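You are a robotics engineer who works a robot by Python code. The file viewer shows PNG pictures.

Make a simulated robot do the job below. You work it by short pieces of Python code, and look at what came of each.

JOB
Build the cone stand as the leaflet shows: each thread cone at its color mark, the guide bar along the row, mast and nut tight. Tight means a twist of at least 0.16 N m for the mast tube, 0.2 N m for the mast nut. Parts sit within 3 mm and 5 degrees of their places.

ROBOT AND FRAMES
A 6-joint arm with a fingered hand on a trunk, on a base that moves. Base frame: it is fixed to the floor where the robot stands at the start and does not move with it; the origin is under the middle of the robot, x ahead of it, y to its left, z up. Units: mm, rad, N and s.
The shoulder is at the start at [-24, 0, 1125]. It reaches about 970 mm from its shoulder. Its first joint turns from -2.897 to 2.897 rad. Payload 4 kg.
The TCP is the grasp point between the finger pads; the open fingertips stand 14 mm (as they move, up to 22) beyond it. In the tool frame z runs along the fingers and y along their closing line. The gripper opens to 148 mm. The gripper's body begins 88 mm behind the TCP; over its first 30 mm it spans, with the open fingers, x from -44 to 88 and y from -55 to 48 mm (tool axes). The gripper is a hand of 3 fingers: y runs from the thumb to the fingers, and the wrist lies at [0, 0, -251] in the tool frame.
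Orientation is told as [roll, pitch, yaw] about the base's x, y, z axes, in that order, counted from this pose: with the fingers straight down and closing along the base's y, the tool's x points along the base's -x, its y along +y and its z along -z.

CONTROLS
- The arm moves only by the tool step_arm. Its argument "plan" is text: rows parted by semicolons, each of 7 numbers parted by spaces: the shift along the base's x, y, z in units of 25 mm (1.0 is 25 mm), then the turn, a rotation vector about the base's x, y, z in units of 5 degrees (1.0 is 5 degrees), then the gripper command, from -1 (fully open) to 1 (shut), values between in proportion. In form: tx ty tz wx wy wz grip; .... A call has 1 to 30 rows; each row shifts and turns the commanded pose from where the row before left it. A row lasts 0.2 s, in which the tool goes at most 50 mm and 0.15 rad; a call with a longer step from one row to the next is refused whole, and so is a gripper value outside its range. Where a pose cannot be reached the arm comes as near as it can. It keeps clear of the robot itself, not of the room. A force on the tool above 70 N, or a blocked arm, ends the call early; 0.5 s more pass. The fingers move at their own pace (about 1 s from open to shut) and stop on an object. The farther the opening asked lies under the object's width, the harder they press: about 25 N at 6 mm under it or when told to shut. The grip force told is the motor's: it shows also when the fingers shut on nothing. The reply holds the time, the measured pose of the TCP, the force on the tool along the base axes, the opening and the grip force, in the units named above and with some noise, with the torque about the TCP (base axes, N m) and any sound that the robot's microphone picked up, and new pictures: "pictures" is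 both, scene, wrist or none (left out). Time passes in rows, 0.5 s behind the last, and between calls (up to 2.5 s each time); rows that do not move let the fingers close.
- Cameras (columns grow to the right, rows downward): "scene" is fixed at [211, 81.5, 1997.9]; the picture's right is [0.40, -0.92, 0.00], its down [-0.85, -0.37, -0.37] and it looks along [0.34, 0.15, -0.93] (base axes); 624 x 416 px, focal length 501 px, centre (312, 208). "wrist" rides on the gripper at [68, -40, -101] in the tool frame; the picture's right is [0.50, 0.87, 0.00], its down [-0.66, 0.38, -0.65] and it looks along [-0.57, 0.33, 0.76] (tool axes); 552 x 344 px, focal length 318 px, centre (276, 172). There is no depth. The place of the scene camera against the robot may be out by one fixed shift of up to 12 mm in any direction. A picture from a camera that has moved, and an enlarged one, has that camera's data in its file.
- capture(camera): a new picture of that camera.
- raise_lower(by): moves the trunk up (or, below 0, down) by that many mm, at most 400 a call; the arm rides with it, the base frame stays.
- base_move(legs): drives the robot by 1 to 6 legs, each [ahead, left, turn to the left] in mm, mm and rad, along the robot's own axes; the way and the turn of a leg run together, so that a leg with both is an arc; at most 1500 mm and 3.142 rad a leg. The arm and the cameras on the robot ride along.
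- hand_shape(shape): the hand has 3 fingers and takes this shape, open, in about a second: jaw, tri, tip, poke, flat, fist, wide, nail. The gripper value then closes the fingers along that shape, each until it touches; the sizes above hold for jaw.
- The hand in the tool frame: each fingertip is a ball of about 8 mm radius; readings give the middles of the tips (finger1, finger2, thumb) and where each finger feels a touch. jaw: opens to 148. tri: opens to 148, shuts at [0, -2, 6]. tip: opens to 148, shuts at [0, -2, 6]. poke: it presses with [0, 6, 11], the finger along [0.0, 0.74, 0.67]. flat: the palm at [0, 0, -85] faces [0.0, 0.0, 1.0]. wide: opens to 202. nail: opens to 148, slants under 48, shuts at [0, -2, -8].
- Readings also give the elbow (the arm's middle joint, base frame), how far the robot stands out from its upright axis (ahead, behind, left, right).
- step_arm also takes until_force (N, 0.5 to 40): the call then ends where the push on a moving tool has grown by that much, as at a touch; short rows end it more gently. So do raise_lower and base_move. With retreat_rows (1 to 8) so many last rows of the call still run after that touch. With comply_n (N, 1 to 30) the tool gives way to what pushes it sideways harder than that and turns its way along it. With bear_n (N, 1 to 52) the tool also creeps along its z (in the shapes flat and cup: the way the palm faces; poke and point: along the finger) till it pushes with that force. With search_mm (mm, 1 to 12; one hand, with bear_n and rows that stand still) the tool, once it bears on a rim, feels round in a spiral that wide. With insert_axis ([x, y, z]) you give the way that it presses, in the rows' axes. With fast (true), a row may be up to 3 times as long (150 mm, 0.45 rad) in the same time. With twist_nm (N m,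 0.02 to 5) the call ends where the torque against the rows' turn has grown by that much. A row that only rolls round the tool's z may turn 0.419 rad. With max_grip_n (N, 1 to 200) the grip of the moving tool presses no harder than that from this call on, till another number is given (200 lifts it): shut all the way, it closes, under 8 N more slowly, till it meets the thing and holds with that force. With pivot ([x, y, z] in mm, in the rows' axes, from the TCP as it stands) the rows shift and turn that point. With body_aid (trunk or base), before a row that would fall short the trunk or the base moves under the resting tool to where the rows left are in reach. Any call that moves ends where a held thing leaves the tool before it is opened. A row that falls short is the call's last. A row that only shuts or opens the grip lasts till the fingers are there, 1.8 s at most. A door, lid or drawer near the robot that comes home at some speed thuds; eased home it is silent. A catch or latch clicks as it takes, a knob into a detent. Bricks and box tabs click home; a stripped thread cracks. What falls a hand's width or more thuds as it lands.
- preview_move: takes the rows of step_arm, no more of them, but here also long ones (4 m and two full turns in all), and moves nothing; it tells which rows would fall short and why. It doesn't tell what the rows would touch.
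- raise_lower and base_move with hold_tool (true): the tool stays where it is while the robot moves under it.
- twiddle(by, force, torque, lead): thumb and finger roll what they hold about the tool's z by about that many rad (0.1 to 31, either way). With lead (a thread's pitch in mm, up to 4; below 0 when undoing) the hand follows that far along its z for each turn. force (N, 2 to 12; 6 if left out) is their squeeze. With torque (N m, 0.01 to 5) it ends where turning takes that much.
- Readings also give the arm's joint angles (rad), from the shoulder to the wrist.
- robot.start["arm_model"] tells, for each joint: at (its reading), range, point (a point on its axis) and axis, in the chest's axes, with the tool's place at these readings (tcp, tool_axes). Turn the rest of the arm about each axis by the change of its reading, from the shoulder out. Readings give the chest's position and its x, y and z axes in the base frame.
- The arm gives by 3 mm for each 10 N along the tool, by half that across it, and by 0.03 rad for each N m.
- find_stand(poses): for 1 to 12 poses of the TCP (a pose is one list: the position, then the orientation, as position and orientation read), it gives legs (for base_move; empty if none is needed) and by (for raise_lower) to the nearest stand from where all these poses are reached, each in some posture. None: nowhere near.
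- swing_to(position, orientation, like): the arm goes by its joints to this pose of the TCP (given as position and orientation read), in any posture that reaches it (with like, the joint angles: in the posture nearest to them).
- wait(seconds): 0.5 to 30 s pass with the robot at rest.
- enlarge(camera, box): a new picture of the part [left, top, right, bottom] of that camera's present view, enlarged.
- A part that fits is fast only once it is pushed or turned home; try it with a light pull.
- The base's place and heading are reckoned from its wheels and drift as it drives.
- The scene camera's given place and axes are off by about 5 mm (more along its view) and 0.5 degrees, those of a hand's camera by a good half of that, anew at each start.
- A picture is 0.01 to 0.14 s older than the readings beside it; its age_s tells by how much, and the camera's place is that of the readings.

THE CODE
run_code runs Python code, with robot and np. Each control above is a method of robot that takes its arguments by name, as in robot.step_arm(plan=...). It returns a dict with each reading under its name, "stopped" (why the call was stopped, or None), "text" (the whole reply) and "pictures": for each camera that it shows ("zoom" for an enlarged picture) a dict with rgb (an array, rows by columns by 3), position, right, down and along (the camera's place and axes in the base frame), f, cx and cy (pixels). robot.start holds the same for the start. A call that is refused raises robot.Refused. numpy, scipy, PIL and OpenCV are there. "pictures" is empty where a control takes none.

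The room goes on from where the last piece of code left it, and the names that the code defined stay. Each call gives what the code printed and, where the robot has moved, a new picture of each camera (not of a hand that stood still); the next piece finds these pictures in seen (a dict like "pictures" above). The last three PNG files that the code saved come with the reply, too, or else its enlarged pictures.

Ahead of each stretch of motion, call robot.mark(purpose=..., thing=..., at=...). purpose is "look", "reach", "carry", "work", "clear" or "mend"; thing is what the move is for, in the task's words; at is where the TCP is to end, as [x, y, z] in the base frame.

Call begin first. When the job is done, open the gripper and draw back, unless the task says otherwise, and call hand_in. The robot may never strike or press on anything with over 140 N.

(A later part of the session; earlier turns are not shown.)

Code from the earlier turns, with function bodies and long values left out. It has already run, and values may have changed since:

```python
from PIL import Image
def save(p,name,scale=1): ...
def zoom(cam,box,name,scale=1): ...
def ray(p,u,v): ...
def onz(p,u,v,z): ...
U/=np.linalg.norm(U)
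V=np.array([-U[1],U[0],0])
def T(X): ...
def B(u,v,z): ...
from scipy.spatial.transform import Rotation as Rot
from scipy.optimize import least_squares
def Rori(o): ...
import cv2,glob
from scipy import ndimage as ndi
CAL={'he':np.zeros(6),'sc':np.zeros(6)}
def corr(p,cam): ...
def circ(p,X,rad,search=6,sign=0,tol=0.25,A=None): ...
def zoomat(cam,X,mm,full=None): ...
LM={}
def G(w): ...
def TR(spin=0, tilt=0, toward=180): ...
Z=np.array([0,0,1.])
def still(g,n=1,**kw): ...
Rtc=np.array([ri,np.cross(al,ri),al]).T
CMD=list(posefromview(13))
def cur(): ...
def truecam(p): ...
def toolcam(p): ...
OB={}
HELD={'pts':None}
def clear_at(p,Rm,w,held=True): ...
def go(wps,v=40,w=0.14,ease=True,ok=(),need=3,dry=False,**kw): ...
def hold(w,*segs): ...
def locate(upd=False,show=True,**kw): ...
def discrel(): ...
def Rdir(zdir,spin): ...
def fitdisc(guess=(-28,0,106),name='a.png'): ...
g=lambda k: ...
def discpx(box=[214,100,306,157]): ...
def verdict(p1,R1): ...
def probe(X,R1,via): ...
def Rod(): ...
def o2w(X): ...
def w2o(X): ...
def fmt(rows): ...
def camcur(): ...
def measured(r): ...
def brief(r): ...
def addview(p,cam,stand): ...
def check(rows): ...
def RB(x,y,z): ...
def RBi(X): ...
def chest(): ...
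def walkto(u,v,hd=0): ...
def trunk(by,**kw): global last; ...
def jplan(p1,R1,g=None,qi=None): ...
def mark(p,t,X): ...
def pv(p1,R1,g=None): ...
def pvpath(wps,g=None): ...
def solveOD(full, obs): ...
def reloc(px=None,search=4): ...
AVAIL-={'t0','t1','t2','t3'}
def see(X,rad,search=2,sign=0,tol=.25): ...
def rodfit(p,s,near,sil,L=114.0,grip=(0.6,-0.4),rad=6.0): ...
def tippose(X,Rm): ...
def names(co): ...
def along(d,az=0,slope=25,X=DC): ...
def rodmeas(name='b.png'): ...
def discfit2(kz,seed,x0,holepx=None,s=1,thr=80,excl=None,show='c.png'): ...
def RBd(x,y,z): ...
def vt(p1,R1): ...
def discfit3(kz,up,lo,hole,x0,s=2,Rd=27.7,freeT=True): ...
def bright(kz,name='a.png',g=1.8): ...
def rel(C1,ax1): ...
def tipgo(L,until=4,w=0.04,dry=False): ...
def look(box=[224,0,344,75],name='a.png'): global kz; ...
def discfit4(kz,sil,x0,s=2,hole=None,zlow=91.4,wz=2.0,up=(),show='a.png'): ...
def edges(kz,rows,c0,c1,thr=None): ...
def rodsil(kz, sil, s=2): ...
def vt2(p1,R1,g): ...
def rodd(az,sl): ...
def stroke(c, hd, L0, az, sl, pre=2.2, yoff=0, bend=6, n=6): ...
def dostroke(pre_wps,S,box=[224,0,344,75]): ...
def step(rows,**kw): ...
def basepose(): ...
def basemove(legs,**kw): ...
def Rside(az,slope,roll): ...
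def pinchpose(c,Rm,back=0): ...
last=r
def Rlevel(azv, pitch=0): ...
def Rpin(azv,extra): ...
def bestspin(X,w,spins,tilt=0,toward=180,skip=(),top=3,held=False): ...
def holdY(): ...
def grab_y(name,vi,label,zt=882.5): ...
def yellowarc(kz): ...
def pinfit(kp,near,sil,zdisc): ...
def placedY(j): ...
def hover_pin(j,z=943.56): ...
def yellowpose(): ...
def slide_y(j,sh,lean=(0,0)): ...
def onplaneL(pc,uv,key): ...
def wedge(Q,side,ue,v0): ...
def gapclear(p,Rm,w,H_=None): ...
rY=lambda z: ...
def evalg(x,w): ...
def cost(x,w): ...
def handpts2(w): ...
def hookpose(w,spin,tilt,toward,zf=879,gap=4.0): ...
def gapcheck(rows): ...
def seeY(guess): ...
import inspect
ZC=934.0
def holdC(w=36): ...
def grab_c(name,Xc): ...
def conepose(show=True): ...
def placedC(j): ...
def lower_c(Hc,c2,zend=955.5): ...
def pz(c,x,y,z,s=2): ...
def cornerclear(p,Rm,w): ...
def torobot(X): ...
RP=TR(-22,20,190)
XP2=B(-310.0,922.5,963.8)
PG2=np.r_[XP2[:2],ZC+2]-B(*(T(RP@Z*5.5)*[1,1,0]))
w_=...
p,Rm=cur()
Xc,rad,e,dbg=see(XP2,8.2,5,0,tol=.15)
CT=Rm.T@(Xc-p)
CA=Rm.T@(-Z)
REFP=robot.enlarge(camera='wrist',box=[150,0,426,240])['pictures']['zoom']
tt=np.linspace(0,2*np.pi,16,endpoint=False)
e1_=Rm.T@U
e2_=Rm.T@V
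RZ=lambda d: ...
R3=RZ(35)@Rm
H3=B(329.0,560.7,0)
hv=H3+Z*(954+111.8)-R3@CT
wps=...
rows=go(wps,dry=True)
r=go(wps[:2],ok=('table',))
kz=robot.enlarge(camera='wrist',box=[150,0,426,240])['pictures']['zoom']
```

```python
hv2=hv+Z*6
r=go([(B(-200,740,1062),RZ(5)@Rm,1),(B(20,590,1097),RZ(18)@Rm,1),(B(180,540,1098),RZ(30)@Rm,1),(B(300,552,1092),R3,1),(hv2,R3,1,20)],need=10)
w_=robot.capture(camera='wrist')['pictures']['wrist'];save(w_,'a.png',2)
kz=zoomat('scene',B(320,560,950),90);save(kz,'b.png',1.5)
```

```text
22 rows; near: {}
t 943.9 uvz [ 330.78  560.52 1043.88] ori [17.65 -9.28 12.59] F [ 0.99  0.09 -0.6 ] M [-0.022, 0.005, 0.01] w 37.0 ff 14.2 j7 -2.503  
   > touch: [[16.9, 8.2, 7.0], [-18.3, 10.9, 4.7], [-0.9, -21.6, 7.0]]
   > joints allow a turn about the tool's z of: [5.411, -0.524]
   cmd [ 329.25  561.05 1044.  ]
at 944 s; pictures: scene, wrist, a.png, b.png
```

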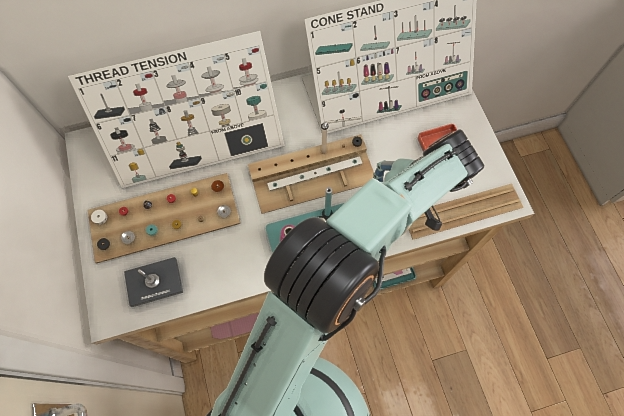

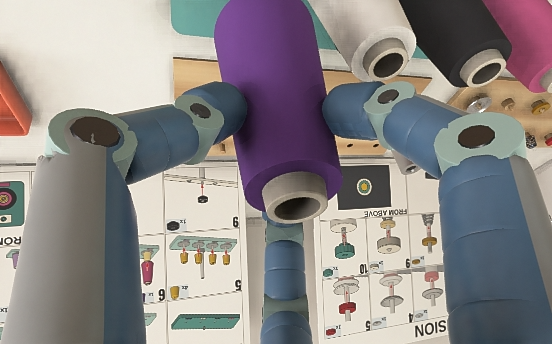

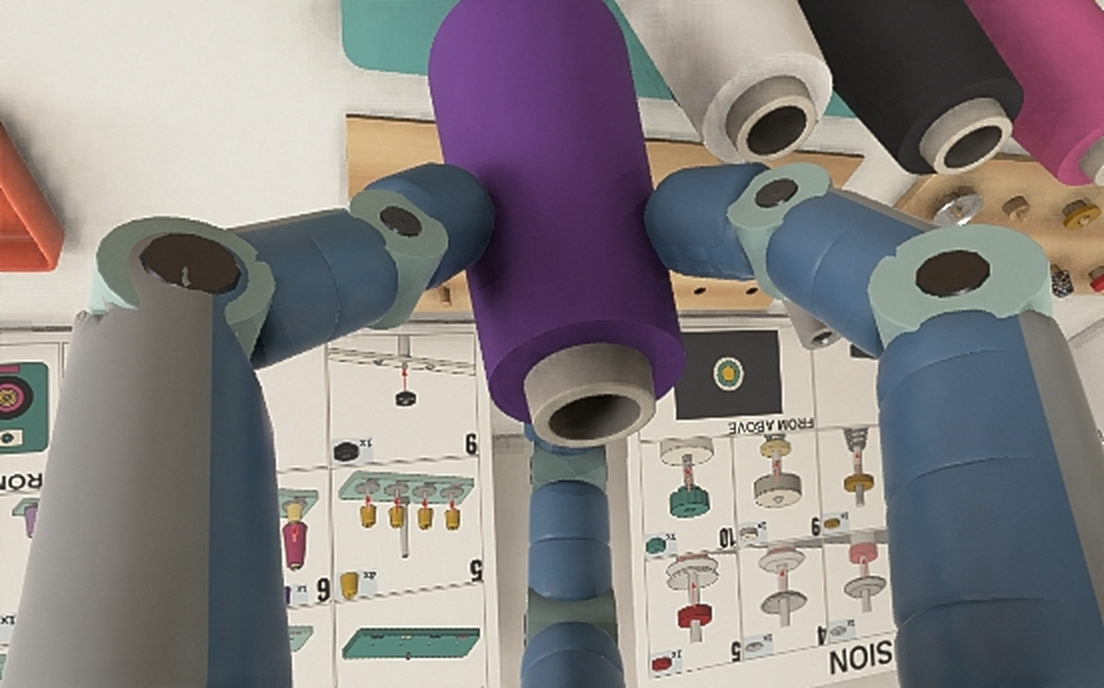

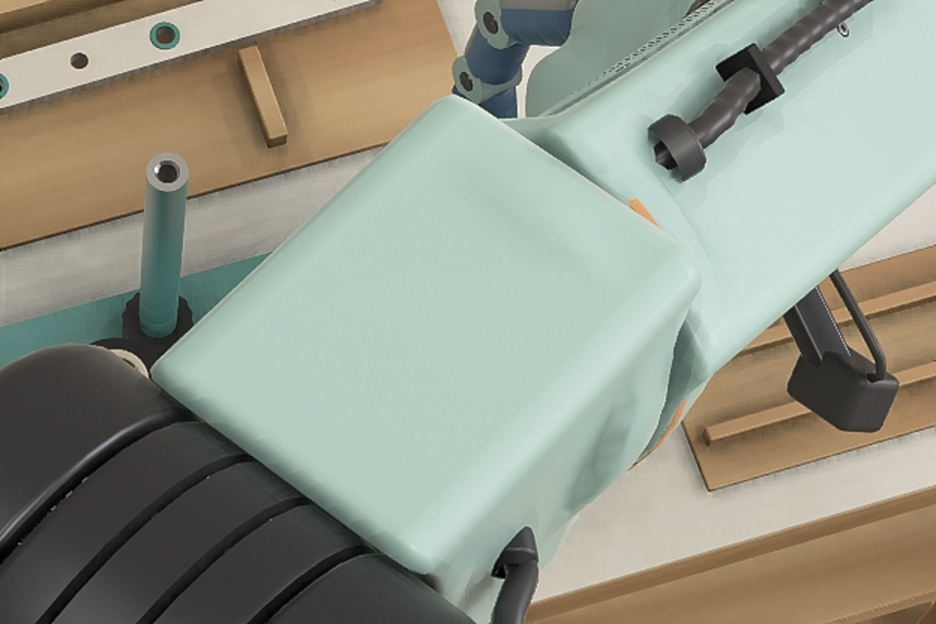

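```python
def purplefit(kz,T0,A0,show=None):
    tc=toolcam(kz);im=ndi.gaussian_filter(np.asarray(kz['rgb']).astype(float),(0.7,0.7,0));r_,g_,b_=im[...,0],im[...,1],im[...,2]
    f=(np.minimum(r_,b_)-g_)/(g_+r_+b_+30);m=(f>0.055)&(b_>r_);lab,n=ndi.label(m);m=lab==(np.bincount(lab.ravel())[1:].argmax()+1)
    blue=ndi.binary_dilation((b_-r_>14)&(g_>r_+4),iterations=5)
    cs=max(cv2.findContours(m.astype(np.uint8),cv2.RETR_EXTERNAL,cv2.CHAIN_APPROX_NONE)[0],key=len)[:,0,:]
    H_,W_=m.shape;cs=cs[(cs[:,1]>2)&(cs[:,1]<H_-3)&~blue[cs[:,1],cs[:,0]]]
    gy,gx=np.gradient(ndi.gaussian_filter(m.astype(float),2));nn=-np.c_[gx[cs[:,1],cs[:,0]],gy[cs[:,1],cs[:,0]]];nn/=np.linalg.norm(nn,axis=1)[:,None]+1e-9
    q=cs+0.5+0.3*nn;D=np.array([ray(tc,a,b) for a,b in q]);D=D[:,1] if D.ndim==3 else D;o=tc['position']
    ss=np.linspace(7.8,111.8,53);rr=18+(ss-7.8)*9/104
    def model(x):
        a=A0+np.array([x[3],x[4],0]);a/=np.linalg.norm(a);return T0+x[:3],a
    def sil(x):
        Tc,a=model(x);C_=Tc+ss[:,None]*a;t=((C_-o)@a)[None]/(D@a)[:,None];P_=o+t[...,None]*D[:,None]
        return (np.linalg.norm(P_-C_[None],axis=2)-rr).min(1)
    x=np.zeros(5);keep=np.ones(len(D),bool)
    for it in range(4):
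        Tc,a=model(x);e1=np.cross(a,[0,1,0]);e1/=np.linalg.norm(e1);e2=np.cross(a,e1)
        c1,r1,e,dbg=circ(tc,Tc,8.2,3,0,tol=.12,A=(e1,e2));ct=o+(c1-o)*8.24/r1;d1=(c1-o)/np.linalg.norm(c1-o)
        res=sil(x);keep=res>(-4 if it==0 else -1.0)
        def fn(x):
            Tc,a=model(x);dd=Tc-ct;return np.r_[sil(x)[keep]/0.3/np.sqrt(keep.sum()/20),(dd-d1*(dd@d1))/0.1,(dd@d1)/0.8]
        x=least_squares(fn,x,loss='soft_l1').x
    Tc,a=model(x)
    if show:
        v=np.asarray(kz['rgb']).astype(np.uint8).copy()
        for c,k in zip(cs,keep): v[c[1],c[0]]=(0,255,0) if k else (255,0,0)
        Image.fromarray(v).save(show)
    print('top',Tc,'axis',a.round(3),'tilt',np.degrees(np.arccos(a[2])).round(1),'res',np.median(np.abs(sil(x)[keep])).round(2),round(r1,2),round(e,3));return Tc,a
T0_,A0_=purplefit(REFP,CT,CA,'b.png');print('truth',CT,CA.round(3))
kz=robot.enlarge(camera='wrist',box=[150,0,426,240])['pictures']['zoom'];T1_,A1_=purplefit(kz,CT,CA,'a.png')
p,Rm=cur();print('foot',T(p+Rm@(T1_+A1_*111.8)),'axis',T(Rm@A1_).round(3))
for j in (1,2):
    Xq,rad,e,dbg=see(np.r_[LM[f'h{j}'][:2],988.7],8.2,10,0,tol=.15);print('cone',j,T(Xq),T(Xq-LM[f'h{j}'])[:2],rad,e)
```

```text
top [ -5.19   9.29 -24.89] axis [ 0.16 -0.3   0.94] tilt 20.1 res 0.1 8.3 0.04
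truth [ -4.06   8.53 -26.15] [ 0.16 -0.3   0.94]
top [ -5.45   7.56 -24.89] axis [ 0.15 -0.24  0.96] tilt 16.8 res 0.14 8.38 0.09
foot [323.86 564.79 958.95] axis [-0.06  0.02 -1.  ]
cone 1 [188.36 558.   988.7 ] [-0.74 -0.33] 8.325366648311556 0.015347557816541305
cone 2 [258.66 558.93 988.7 ] [-0.38 -0.58] 8.291389669617695 0.011283124502585716
at 944 s; pictures: b.png, a.png
```

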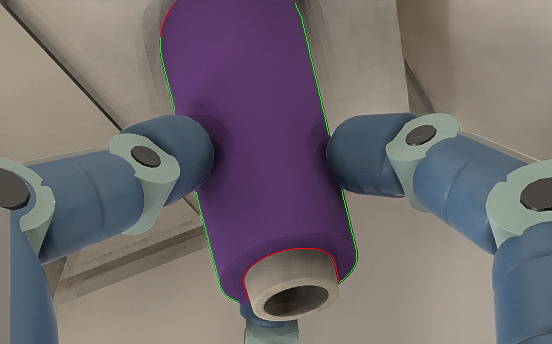

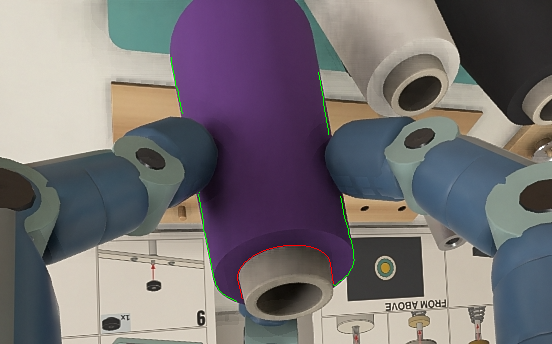

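```python
src=inspect.getsource(purplefit).replace("(b_-r_>14)&(g_>r_+4)","(b_-r_>14)&(g_>r_+4)&(b_>g_+4)").replace("rr=18+(ss-7.8)*9/104","rr=RRP[0]+(ss-7.8)*(RRP[1]-RRP[0])/104").replace("-1.0)","-2.0)")
exec(src)
for RRP in ((18,27),(17.8,26.7),(17.8,27),(17.6,26.6)):
    print(RRP);T0_,A0_=purplefit(REFP,CT,CA,'b.png');T1_,A1_=purplefit(kz,CT,CA,'a.png')
    Tt=CT+T1_-T0_;At=CA+A1_-A0_;At/=np.linalg.norm(At);print('  foot',T(p+Rm@(Tt+At*111.8)),'axis',np.round(1000*T(Rm@At)/1000,4)*100)
```

```text
(18, 27)
top [ -5.04   9.14 -25.04] axis [ 0.14 -0.28  0.95] tilt 18.1 res 0.25 8.1 0.079
top [ -5.49   7.58 -24.84] axis [ 0.16 -0.25  0.96] tilt 16.9 res 0.14 8.4 0.101
  foot [326.38 560.06 959.49] axis [ -3.71  -0.64 -99.93]
(17.8, 26.7)
top [ -4.04   8.41 -26.17] axis [ 0.14 -0.28  0.95] tilt 17.9 res 0.27 7.94 0.1
top [ -4.61   6.98 -25.83] axis [ 0.16 -0.25  0.96] tilt 17.0 res 0.14 8.31 0.108
  foot [326.62 559.59 959.42] axis [ -3.4   -1.22 -99.93]
(17.8, 27)
top [ -4.3    8.6  -25.87] axis [ 0.13 -0.27  0.95] tilt 17.6 res 0.23 7.94 0.118
top [ -4.9    7.17 -25.51] axis [ 0.15 -0.24  0.96] tilt 16.6 res 0.15 8.26 0.059
  foot [326.39 559.99 959.4 ] axis [ -3.6   -0.89 -99.93]
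(17.6, 26.6)
top [ -3.19   7.8  -27.11] axis [ 0.13 -0.27  0.95] tilt 17.4 res 0.27 7.79 0.133
top [ -4.05   6.59 -26.48] axis [ 0.16 -0.25  0.96] tilt 16.9 res 0.14 8.23 0.105
  foot [326.7  559.39 959.25] axis [ -3.15  -1.75 -99.93]
at 944 s; pictures: b.png, a.png
```

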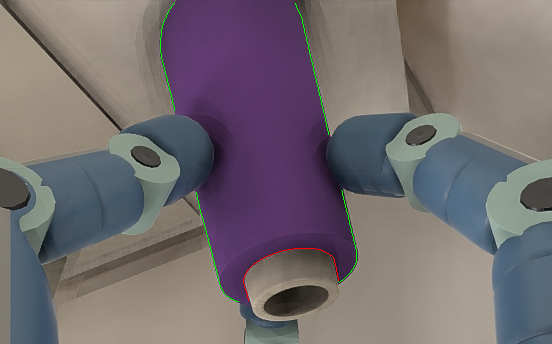

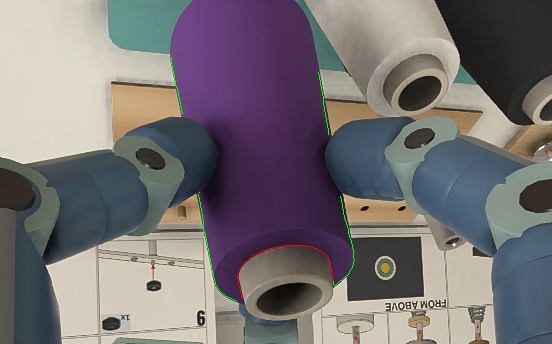

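```python
src=src.replace("ndi.binary_dilation((b_-r_>14)&(g_>r_+4)&(b_>g_+4),iterations=5)","ndi.binary_dilation(ndi.binary_opening((b_-r_>14)&(g_>r_+4)&(b_>g_+4),iterations=3),iterations=6)").replace("np.linspace(7.8,111.8,53)","np.linspace(7.8,RRP[2],53)")
exec(src)
for RRP in ((17.8,26.7,111.8),(17.8,26.7,109),(17.8,26.7,106),(17.8,26.7,103)):
    print(RRP);T0_,A0_=purplefit(REFP,CT,CA,'b.png');T1_,A1_=purplefit(kz,CT,CA,'a.png')
    Tt=CT+T1_-T0_;At=CA+A1_-A0_;At/=np.linalg.norm(At);print('  foot',T(p+Rm@(Tt+At*111.8)),'axis',T(Rm@At)*100)
```

```text
(17.8, 26.7, 111.8)
top [ -4.08   8.44 -26.11] axis [ 0.14 -0.28  0.95] tilt 17.9 res 0.27 7.96 0.093
top [ -4.36   6.75 -26.07] axis [ 0.12 -0.21  0.97] tilt 14.3 res 0.28 8.02 0.066
  foot [324.46 564.26 959.73] axis [ -5.52   3.33 -99.79]
(17.8, 26.7, 109)
top [ -4.31   8.62 -25.87] axis [ 0.15 -0.28  0.95] tilt 18.6 res 0.23 8.07 0.039
top [ -4.57   6.91 -25.86] axis [ 0.13 -0.22  0.97] tilt 15.0 res 0.24 8.04 0.062
  foot [324.43 564.21 959.76] axis [ -5.57   3.31 -99.79]
(17.8, 26.7, 106)
top [ -4.48   8.76 -25.69] axis [ 0.16 -0.29  0.94] tilt 19.4 res 0.18 8.18 0.031
top [ -4.75   7.04 -25.68] axis [ 0.14 -0.23  0.96] tilt 15.8 res 0.19 8.16 0.028
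  foot [324.39 564.14 959.75] axis [ -5.61   3.24 -99.79]
(17.8, 26.7, 103)
top [ -4.37   8.69 -25.81] axis [ 0.16 -0.3   0.94] tilt 20.0 res 0.11 8.25 0.076
top [ -4.66   6.99 -25.79] axis [ 0.15 -0.24  0.96] tilt 16.5 res 0.14 8.24 0.063
  foot [324.35 564.06 959.75] axis [ -5.64   3.15 -99.79]
at 944 s; pictures: b.png, a.png
```

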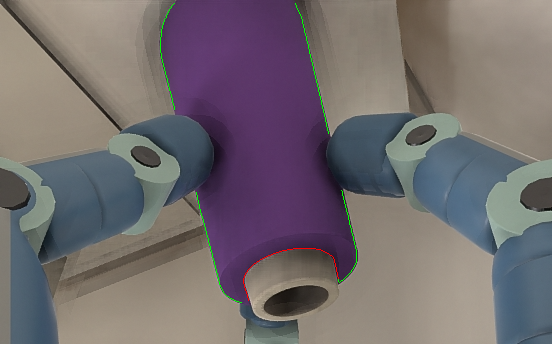

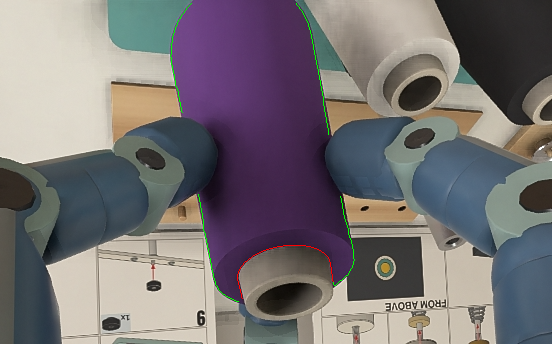

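```python
def purple_now():
    kz=robot.enlarge(camera='wrist',box=[150,0,426,240])['pictures']['zoom'];T1_,A1_=purplefit(kz,CT,CA,'a.png')
    Tt=CT+T1_-T0_;At=CA+A1_-A0_;At/=np.linalg.norm(At);p,Rm=cur();print('  foot',T(p+Rm@(Tt+At*111.8)),'top',T(p+Rm@Tt),'axis',T(Rm@At)*100);return Tt,At
def alignR(a,b):
    c=np.cross(a,b);s=np.linalg.norm(c);return Rot.from_rotvec(c/s*np.arctan2(s,a@b)).as_matrix() if s>1e-9 else np.eye(3)
Tt,At=purple_now();p,Rm=cur();Rn=alignR(Rm@At,-Z)@Rm;F_=Tt+At*111.8;H3=B(328.6,560.4,0)
r=go([(H3+Z*949-Rn@F_,Rn,1,6),(H3+Z*924-Rn@F_,Rn,1,6)],until_force=3,ok=tuple(OB),ease=False,w=0.04)
Tt,At=purple_now()
```

```text
top [ -4.66   6.99 -25.79] axis [ 0.15 -0.24  0.96] tilt 16.5 res 0.13 8.24 0.061
  foot [324.35 564.07 959.75] top [ 330.65  560.54 1071.32] axis [ -5.63   3.15 -99.79]
6 rows; near: {'Y3': (6.2, 5), 'pin3': (13.3, 4)}
t 945.9 uvz [ 328.52  560.48 1009.29] ori [14.04 -8.37 13.11] F [ 0.14  0.01 -0.8 ] M [-0.031, 0.026, 0.03] w 36.7 ff 13.7 j7 -2.496  
   > touch: [[16.7, 8.9, 5.9], [-17.3, 10.9, 5.8], [-1.1, -21.3, 6.5]]
   > joints allow a turn about the tool's z of: [5.411, -0.524]
   cmd [ 328.73  560.05 1008.45]
top [ -5.04   6.9  -25.49] axis [ 0.16 -0.24  0.96] tilt 17.0 res 0.11 8.29 0.073
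  foot [328.65 559.49 923.75] top [ 328.74  560.79 1035.55] axis [ -0.08  -1.17 -99.99]
at 946 s; pictures: scene, wrist, a.png
```

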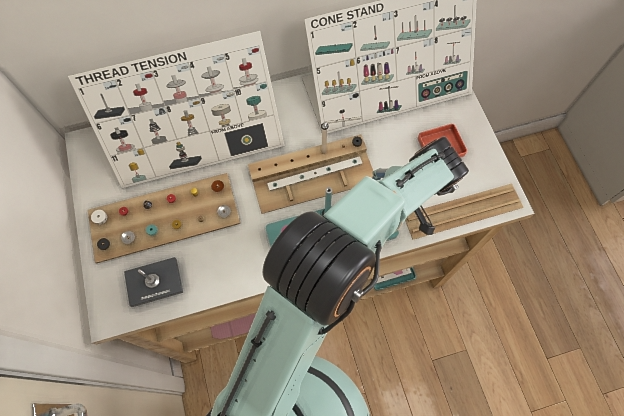

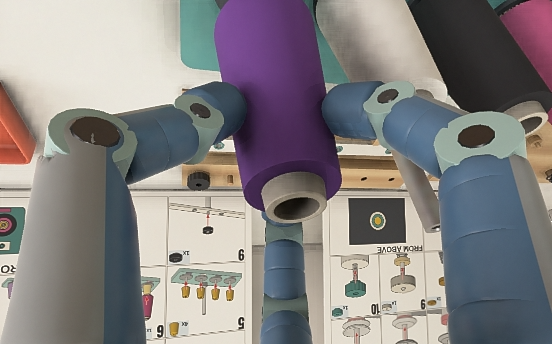

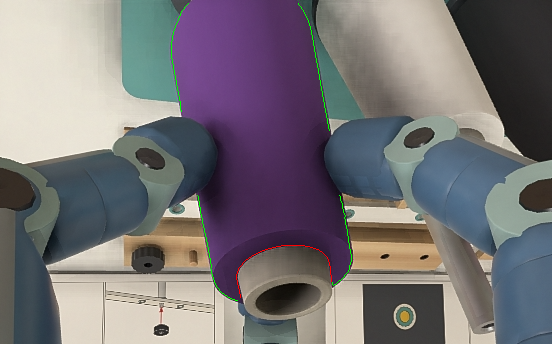

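```python
p,Rm=cur();q=p+B(0,0.4,0)
r=go([(q-Z*36,None,1,6),(q-Z*50.5,None,1,2.2)],until_force=3,ok=tuple(OB),ease=False)
Tt,At=purple_now()
```

```text
13 rows; near: {'disc3': (-9.9, 12), 'Y3': (-0.2, 10), 'plate': (0.5, 12), 'pin3': (10.6, 12)}
t 949.2 uvz [329.72 559.71 962.78] ori [13.87 -8.37 13.17] F [ 0.64 -0.01  0.8 ] M [-0.035, -0.01, 0.01] w 36.7 ff 13.7 j7 -2.545 STOP stopped in row 13: the force on the tool changed by as much as was asked; the commanded pose now lies on the row's line, as far along as the tool got
   > touch: [[16.8, 8.9, 6.4], [-18.3, 10.8, 5.6], [-0.7, -21.5, 6.6]]
   > joints allow a turn about the tool's z of: [5.411, -0.349]
   cmd [328.73 560.45 962.79]
top [ -5.43   7.34 -25.25] axis [ 0.18 -0.25  0.95] tilt 18.0 res 0.12 8.39 0.127
  foot [329.1  558.41 878.07] top [328.41 561.73 989.82] axis [  0.62  -2.97 -99.95]
at 949 s; pictures: scene, wrist, a.png
```

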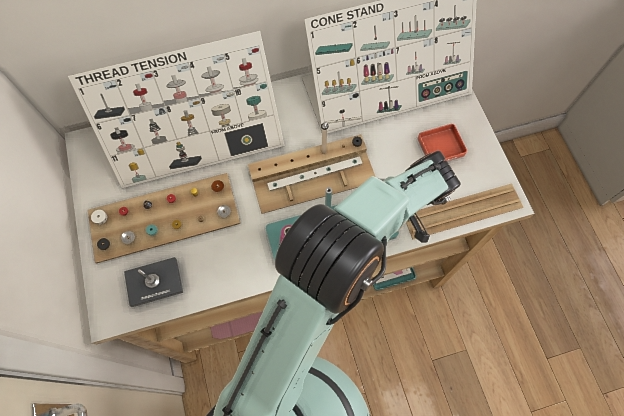

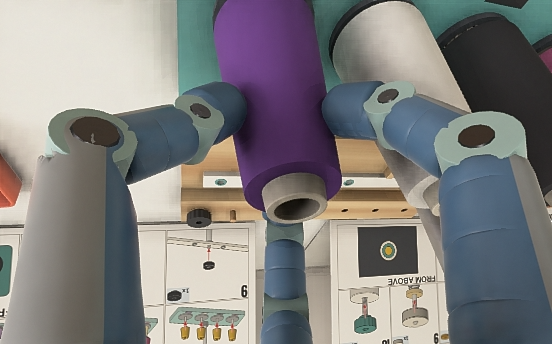

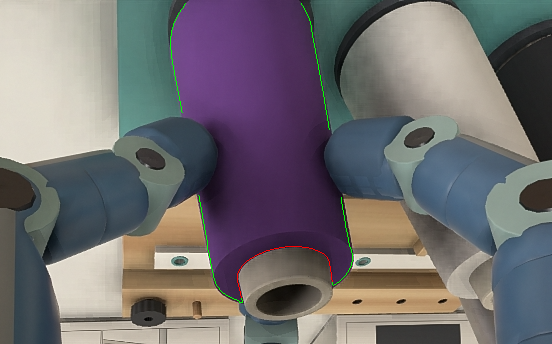

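```python
placedC(3);p,Rm=cur()
Xu=LM['um'].copy()
wps=[(p+Z*16,None,G(52),14),(p+B(2,-2,54),None,G(52),28),(B(312,610,1050),TR(8,10,225),G(46)),(B(275,735,1056),TR(0),G(38)),(Xu+Z*32,TR(0),G(36),22)]
rows=go(wps,dry=True);print(check(rows))
mark('clear','purple thread cone',p+B(2,-2,54))
r=still(G(52))
mark('reach','upper mast',np.r_[Xu[:2],987.5])
r=go(wps,ok=('C3',))
w_=robot.capture(camera='wrist')['pictures']['wrist'];save(w_,'a.png',2)
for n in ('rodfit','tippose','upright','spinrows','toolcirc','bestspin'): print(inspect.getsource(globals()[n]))
```

```text
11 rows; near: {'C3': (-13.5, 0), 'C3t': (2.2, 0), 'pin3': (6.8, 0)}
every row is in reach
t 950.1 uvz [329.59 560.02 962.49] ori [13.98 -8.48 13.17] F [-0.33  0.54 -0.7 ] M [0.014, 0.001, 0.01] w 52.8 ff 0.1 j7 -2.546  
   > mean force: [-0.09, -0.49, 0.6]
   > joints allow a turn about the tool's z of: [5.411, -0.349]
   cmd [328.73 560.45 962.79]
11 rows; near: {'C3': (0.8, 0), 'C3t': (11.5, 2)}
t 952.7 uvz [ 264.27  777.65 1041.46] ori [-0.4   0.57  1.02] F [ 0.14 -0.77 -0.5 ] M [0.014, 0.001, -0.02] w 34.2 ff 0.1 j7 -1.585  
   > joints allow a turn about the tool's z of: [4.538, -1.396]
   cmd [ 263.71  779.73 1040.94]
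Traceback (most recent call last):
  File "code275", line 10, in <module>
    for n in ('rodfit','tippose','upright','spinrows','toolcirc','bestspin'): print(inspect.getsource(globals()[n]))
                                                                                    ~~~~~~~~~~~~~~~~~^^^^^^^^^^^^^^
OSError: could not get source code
at 953 s; pictures: scene, wrist, a.png
```

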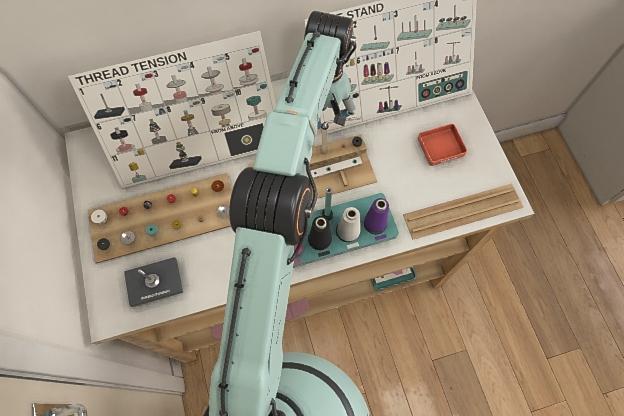

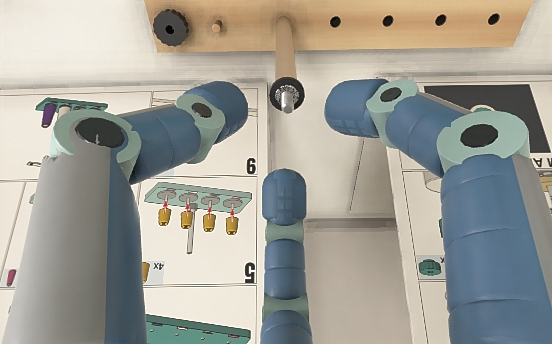

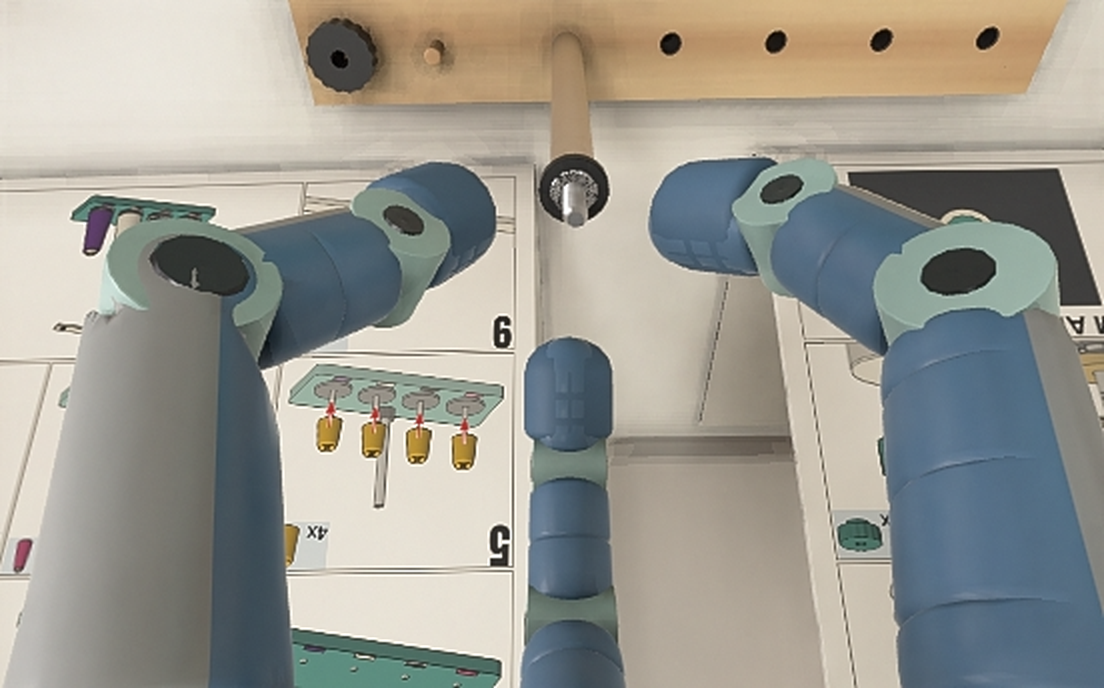

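```python
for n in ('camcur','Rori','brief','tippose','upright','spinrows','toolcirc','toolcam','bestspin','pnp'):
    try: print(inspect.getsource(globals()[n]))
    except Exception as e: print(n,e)
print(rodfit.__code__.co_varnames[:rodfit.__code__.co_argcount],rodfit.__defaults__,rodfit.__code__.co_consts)
def dR(A,B_): return T(np.degrees(Rot.from_matrix(A@B_.T).as_rotvec())).round(2)
for i in range(3):
    pc,Rc=camcur();print(T(pc),dR(Rc,CMD[1]))
print('reading',dR(Rod()@Rori(last['orientation']),CMD[1]),CAL, np.degrees(Rot.from_matrix(Rtc).as_rotvec()))
```

```text
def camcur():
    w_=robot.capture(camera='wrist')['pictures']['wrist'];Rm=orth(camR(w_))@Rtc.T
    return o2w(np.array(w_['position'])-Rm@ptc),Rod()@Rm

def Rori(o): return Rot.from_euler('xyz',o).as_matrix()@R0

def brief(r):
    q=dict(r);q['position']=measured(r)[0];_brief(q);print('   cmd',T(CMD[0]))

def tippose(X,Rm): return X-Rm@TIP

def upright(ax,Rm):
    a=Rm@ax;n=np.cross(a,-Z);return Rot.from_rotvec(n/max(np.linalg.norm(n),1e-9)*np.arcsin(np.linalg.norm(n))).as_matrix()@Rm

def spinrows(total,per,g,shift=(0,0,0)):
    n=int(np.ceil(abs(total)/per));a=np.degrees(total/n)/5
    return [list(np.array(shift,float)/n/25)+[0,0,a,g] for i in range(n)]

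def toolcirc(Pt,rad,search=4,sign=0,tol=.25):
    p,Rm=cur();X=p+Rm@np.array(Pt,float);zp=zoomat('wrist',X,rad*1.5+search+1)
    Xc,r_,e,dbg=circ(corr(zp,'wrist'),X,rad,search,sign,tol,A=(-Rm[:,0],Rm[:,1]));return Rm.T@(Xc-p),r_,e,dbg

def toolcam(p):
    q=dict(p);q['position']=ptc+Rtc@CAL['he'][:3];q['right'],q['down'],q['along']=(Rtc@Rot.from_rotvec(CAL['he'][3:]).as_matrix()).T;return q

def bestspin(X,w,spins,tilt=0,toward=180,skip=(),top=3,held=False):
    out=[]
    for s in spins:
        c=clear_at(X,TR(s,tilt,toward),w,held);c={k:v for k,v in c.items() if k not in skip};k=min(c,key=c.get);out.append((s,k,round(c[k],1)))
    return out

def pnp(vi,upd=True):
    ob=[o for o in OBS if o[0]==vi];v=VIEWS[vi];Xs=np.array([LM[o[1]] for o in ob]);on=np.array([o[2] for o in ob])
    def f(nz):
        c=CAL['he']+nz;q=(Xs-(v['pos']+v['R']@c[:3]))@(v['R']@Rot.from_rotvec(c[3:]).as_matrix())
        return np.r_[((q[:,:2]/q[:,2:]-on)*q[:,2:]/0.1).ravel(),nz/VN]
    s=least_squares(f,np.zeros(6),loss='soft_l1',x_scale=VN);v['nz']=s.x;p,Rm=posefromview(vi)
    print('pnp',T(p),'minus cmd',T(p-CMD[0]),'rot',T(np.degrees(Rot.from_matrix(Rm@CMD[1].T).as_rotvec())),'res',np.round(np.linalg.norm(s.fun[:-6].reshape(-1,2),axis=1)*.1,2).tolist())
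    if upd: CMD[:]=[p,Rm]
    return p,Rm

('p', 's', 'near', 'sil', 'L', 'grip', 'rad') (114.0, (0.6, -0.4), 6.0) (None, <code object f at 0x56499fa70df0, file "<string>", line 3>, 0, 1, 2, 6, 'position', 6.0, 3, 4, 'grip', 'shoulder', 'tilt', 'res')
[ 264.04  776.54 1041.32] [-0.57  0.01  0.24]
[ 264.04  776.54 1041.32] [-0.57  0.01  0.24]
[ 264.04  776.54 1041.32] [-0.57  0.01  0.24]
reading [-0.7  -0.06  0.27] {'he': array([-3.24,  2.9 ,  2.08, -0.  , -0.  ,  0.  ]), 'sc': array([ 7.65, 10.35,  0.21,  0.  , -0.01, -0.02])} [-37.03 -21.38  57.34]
at 953 s; pictures: none, as the robot has not moved
```

```python
def sync(pos=True):
    pm,Rc=measured(last);Rr=Rod()@Rori(last['orientation']);CMD[1]=Rot.from_matrix(np.array([Rc,Rr])).mean().as_matrix()
    if pos: CMD[0]=pm
sync()
Xq,rad,e,dbg=see(np.r_[Xu[:2],996],9,5,-1,tol=.15);print('collar',T(Xq),rad,e)
Xn,radn,en,dbn=see(LM['nut'],13,6,-1,tol=.2);print('nut',T(Xn),T(Xn-LM['nut']),radn,en)
Image.fromarray(np.hstack([dbg,dbn])).save('p.png')
kz=zoom('wrist',[200,0,380,125],'a.png',2)
tc=corr(truecam(kz),'wrist')
```

```text
collar [268.29 784.44 996.  ] 9.401353678892127 0.08268143582194992
nut [349.75 778.01 884.97] [-1.54 -1.94  0.  ] 11.694993919619026 0.20278206640156424
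at 953 s; pictures: p.png, a.png
```

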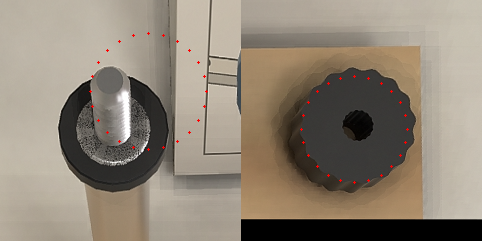

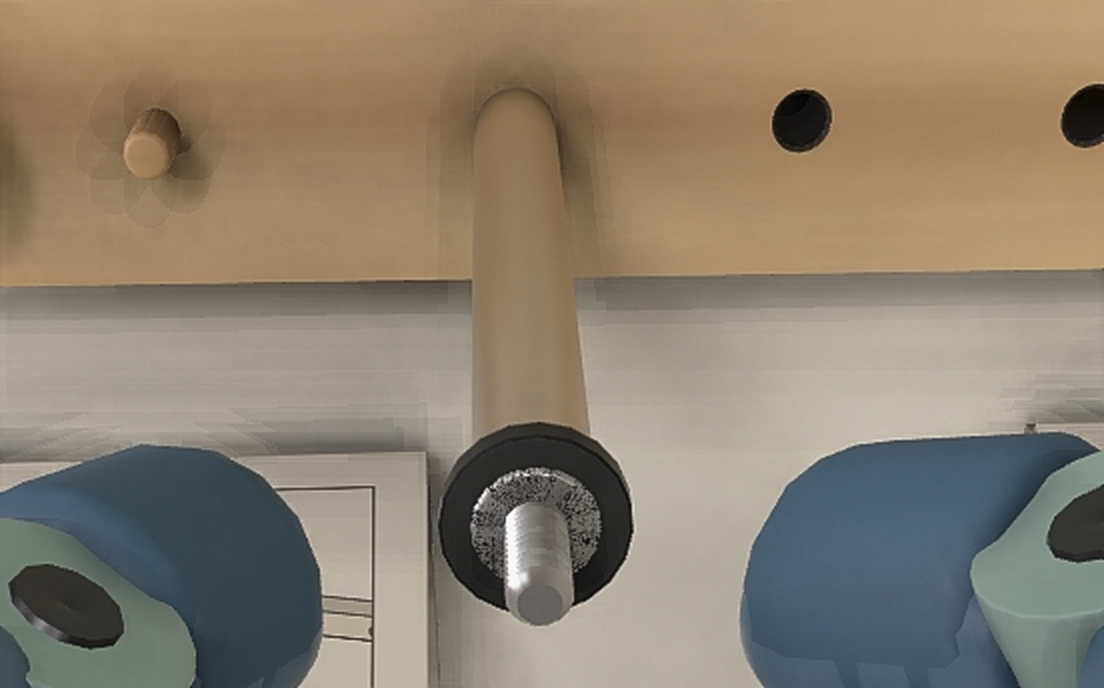

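```python
Xq,rad,e,dbg=see(B(262.6,778.1,996),9,2,1,tol=.15);print('collar',T(Xq),rad,e)
Xt,radt,et,dbt=see(B(262.6,778.1,1009),2.1,2.5,0,tol=.3);print('stud',T(Xt),radt,et)
Image.fromarray(np.hstack([dbg,dbt])).save('p.png')
print('foot front',T(onz(tc,516/2,88/2,873.8)))
if np.linalg.norm(T(Xq)[:2]-[262.6,778.1])<1.2:
    tg=np.r_[(0.5*(Xq+Xt))[:2],987.5];OB.pop('um');OB.pop('umc')
    mark('reach','upper mast',tg)
    r=go([(tg+Z*34,TR(0),G(34),12),(tg,TR(0),G(26),10)],until_force=3,ease=False)
    if not r['stopped']:
        r=still(1,max_grip_n=25);print(r['fingertips'])
```

```text
collar [262.53 778.18 996.  ] 9.000823028159335 0.03775003841821012
stud [ 262.41  778.95 1009.  ] 2.07652219730821 0.02805437285071177
foot front [262.52 771.82 873.8 ]
6 rows; near: {}
t 955.3 uvz [263.06 779.66 986.86] ori [ 0.   -0.57  0.96] F [ 0.15 -0.91 -0.9 ] M [-0.027, -0.017, -0.02] w 25.7 ff 0.0 j7 -1.593  
   > joints allow a turn about the tool's z of: [4.538, -1.396]
   cmd [262.47 778.56 987.5 ]
t 956.7 uvz [262.97 779.53 987.05] ori [ 0.   -0.57  0.96] F [ 0.32  0.38 -0.2 ] M [0.008, -0.006, 0.01] w 7.4 ff 17.3 j7 -1.593  
   > mean force: [-0.28, 0.07, 0.08]
   > touch: [[4.7, 2.9, 6.1], [-5.1, 2.6, 4.8], [0.3, -6.6, 4.9]]
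   > joints allow a turn about the tool's z of: [4.538, -1.396]
   cmd [262.47 778.56 987.5 ]
[[9.8, 5.6, 5.5], [-9.5, 4.4, 5.7], [-0.4, -10.5, 5.4]]
at 957 s; pictures: scene, wrist, p.png
```

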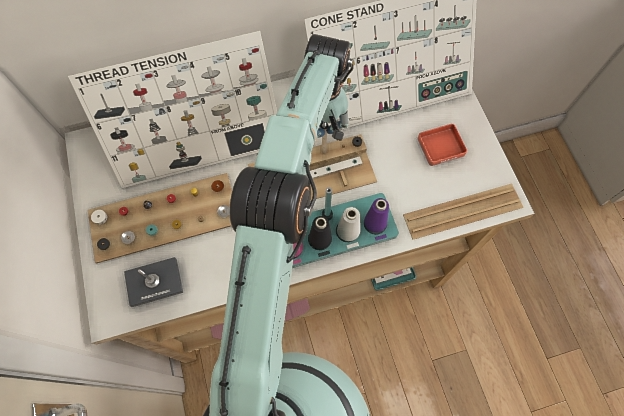

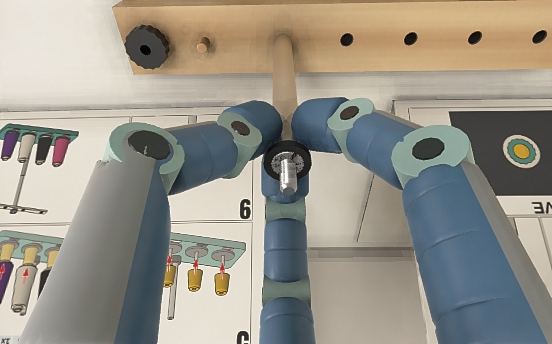

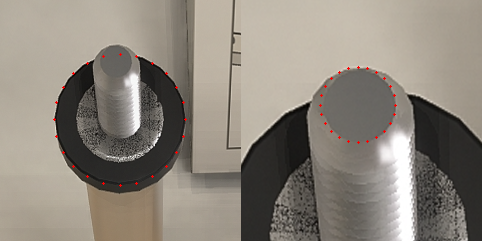

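```python
hold(8,(-20,112,6),(114,122,3));p,Rm=cur();XS=np.r_[LM['stud'][:2],1022]
hv=XS+B(-1,-1.5,160)
wps=[(p+Z*16,None,1,6),(p+Z*40,None,1,20),(B(250,725,1140),None,1),(B(228,630,1186),None,1,30),(hv,None,1,18)]
mark('carry','upper mast',XS+Z*114)
r=go(wps,ok=('rack','table'),need=8)
kz=robot.enlarge(camera='wrist',box=[228,5,320,63])['pictures']['zoom'];save(kz,'a.png',2)
w_=robot.capture(camera='wrist')['pictures']['wrist'];save(w_,'b.png',2)
```

```text
13 rows; near: {'rack': (-11.2, 0), 'table': (10.8, 0)}
t 959.7 uvz [ 222.09  611.07 1181.08] ori [ 0.11 -0.63  0.96] F [-0.37  0.18  0.  ] M [0.018, 0.037, -0.01] w 7.8 ff 17.6 j7 -1.712  
   > touch: [[5.1, 3.2, 6.0], [-4.9, 2.6, 5.3], [0.5, -6.1, 5.4]]
   > joints allow a turn about the tool's z of: [4.712, -1.222]
   cmd [ 222.29  609.39 1182.  ]
at 960 s; pictures: scene, wrist, a.png, b.png
```

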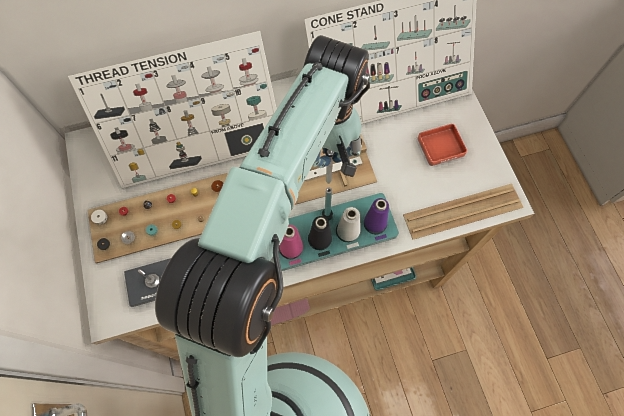

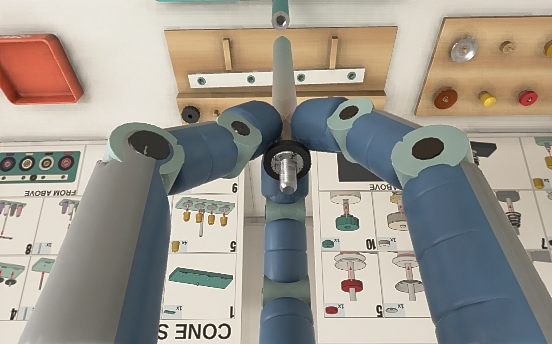

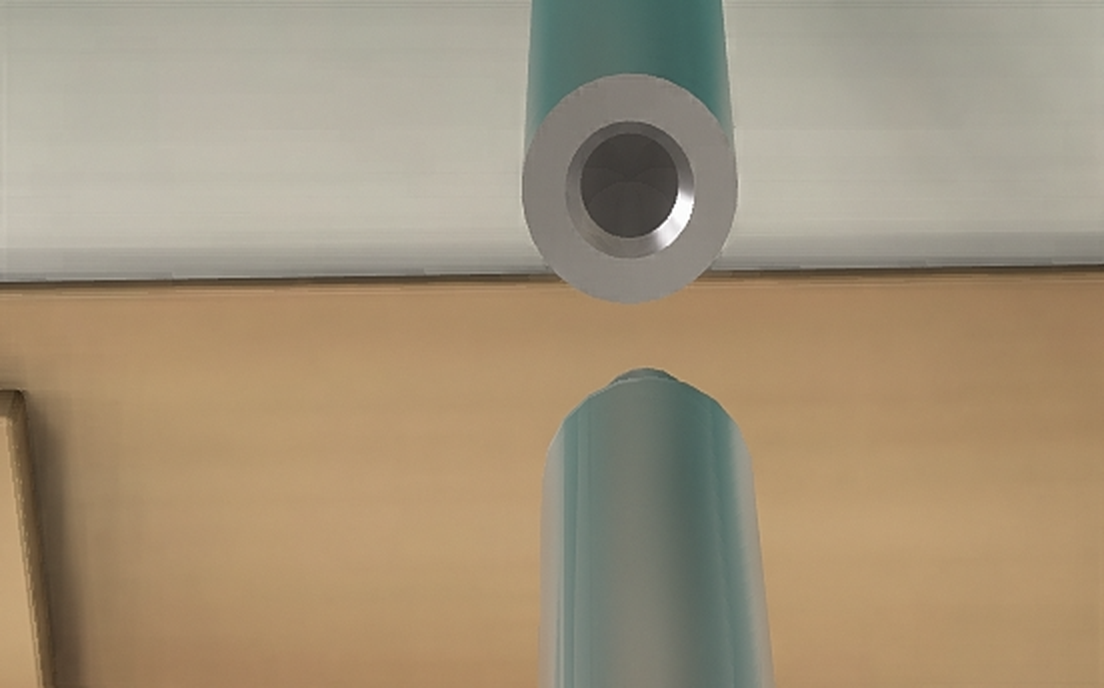

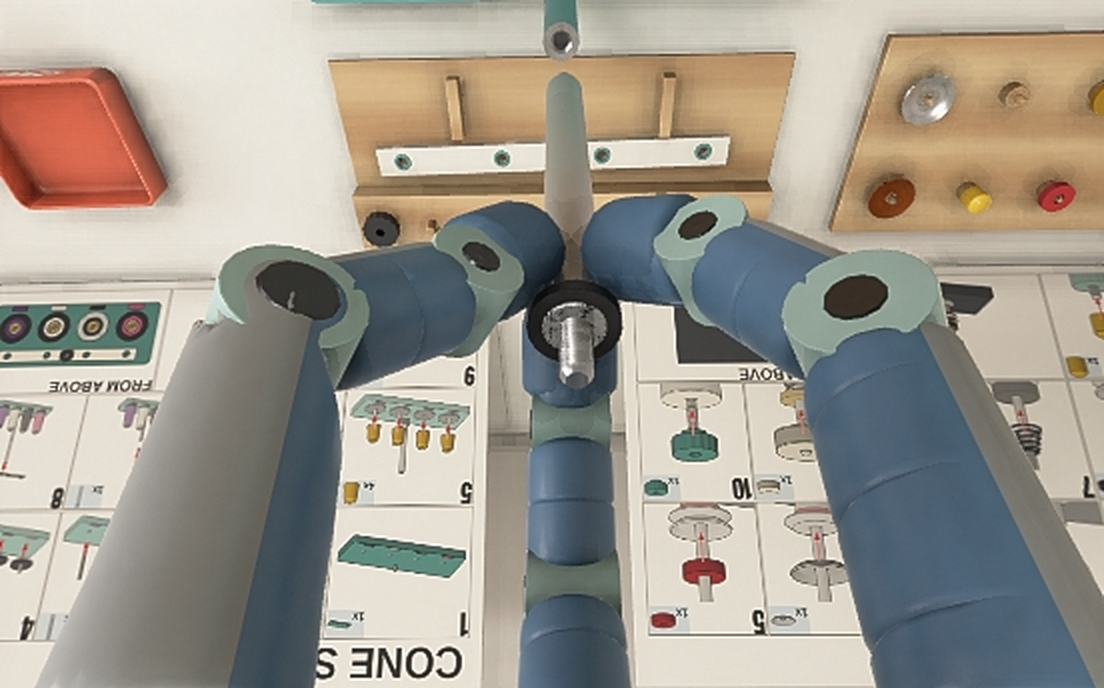

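```python
A_T=(np.array([1.,0,0]),np.array([0,1.,0]))
def rod_now(kz):
    tc=toolcam(kz);im=ndi.gaussian_filter(np.asarray(kz['rgb']).astype(float),(0.6,0.6,0));f=im[...,0]-im[...,2]
    m=f<30;lab,n=ndi.label(m);m=ndi.binary_fill_holes(ndi.binary_closing(lab==lab[300,290],iterations=3) | (lab==lab[300,290]))
    pts=[]
    for x in range(255,400,2):
        ys=np.where(m[160:,x])[0]
        if len(ys) and ys[0]<70: pts.append((x+.5,ys[0]+160))
    pts=np.array(pts);Q=np.array([onz(tc,a,b,113.5) for a,b in pts])
    s=least_squares(lambda c:np.hypot(Q[:,0]-c[0],Q[:,1]-c[1])-c[2],[0,0,6],loss='cauchy',f_scale=.08)
    s2=least_squares(lambda c:np.hypot(Q[:,0]-c[0],Q[:,1]-c[1])-6.0,[0,0],loss='cauchy',f_scale=.08)
    print('shoulder',s.x,s2.x,np.round(s2.fun,2))
    v=np.asarray(kz['rgb']).astype(np.uint8).copy()
    for a,b in pts: v[int(b),int(a)]=(255,0,0)
    Image.fromarray(v).resize((1104,688)).save('a.png');return np.r_[s2.x,113.5]
SH=rod_now(kz)
zp=robot.enlarge(camera='wrist',box=[240,130,335,200])['pictures']['zoom']
CO,rc,ec,dbg=circ(toolcam(zp),np.array([0,0,-8.7]),9,3,1,tol=.12,A=A_T);print('collar',CO,rc,ec)
p,Rm=cur();zt=(Rm.T@(XS-p))[2]
for rad_ in (7,4.1):
    TB,rt,et,db2=circ(toolcam(kz),np.array([0,0,zt]),rad_,4,0,tol=.1,A=A_T);print('tube',TB,rt,et)
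Image.fromarray(np.hstack([dbg,db2])).save('p.png')
vi=locate()
```

```text
shoulder [0.17 0.01 5.71] [-0.15  0.19] [-0.12 -0.14 -0.12  0.01 -0.02 -0.04 -0.05 -0.03 -0.   -0.05  0.01 -0.01 -0.02 -0.03 -0.02  0.1   0.13  0.27  0.32  0.38  0.45  0.42  0.39  0.48  0.48  0.48
  0.38  0.39  0.31  0.23  0.17  0.11  0.06  0.03 -0.   -0.02 -0.03 -0.02 -0.01  0.01 -0.04  0.01 -0.02 -0.03 -0.02 -0.06 -0.02 -0.07 -0.13 -0.16]
collar [-0.23  0.52 -8.7 ] 9.479195398071136 0.07515309897651999
tube [  1.83  -1.63 160.  ] 7.016420470395547 0.011338756254913734
tube [  1.82  -1.62 160.  ] 4.199105692060282 0.009226904653305093
view 56 ['b3']
too few marks
pnp [ 222.01  610.34 1180.99] minus cmd [-0.27  0.95 -1.01] rot [ 0.36 -0.22  0.18] res [0.01]
at 960 s; pictures: a.png, p.png, m.png
```

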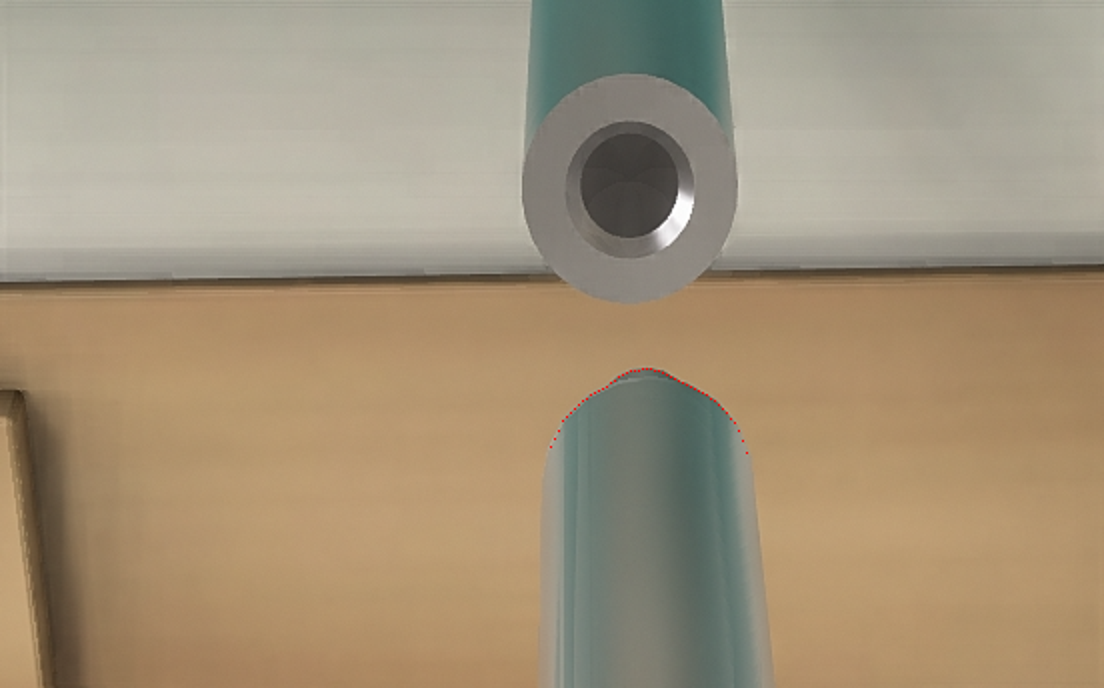

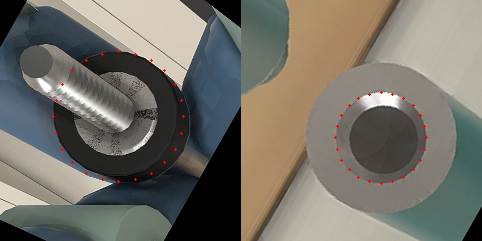

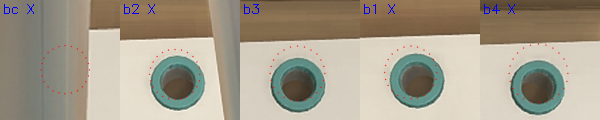

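```python
TIP=np.array([-0.1,0.15,124.5]);p,Rm=cur();Rt=Rod()@Rori(last['orientation'])
d=Rt@(np.array([1.95,-1.7,159.5])-TIP);print(T(d))
tg=p+d+Z*4.5
r=go([(p+np.r_[d[:2],-14],None,1,7),(tg,None,1,6)],until_force=2,ok=tuple(OB),ease=False)
kz=robot.enlarge(camera='wrist',box=[240,12,325,65])['pictures']['zoom'];save(kz,'a.png',2)
ks=zoomat('scene',XS+Z*5,25);save(ks,'b.png',1.5)
```

```text
[  0.72  -2.33 -35.02]
5 rows; near: {'mast': (4.5, 4)}
t 961.3 uvz [ 222.93  609.16 1150.28] ori [ 0.   -0.57  0.96] F [ 1.08 -0.12 -0.6 ] M [-0.029, 0.012, 0.01] w 7.8 ff 18.1 j7 -1.721  
   > touch: [[5.7, 2.8, 6.1], [-4.9, 2.5, 4.1], [0.1, -5.3, 4.4]]
   > joints allow a turn about the tool's z of: [4.712, -1.222]
   cmd [ 223.    607.06 1151.48]
at 961 s; pictures: scene, wrist, a.png, b.png
```

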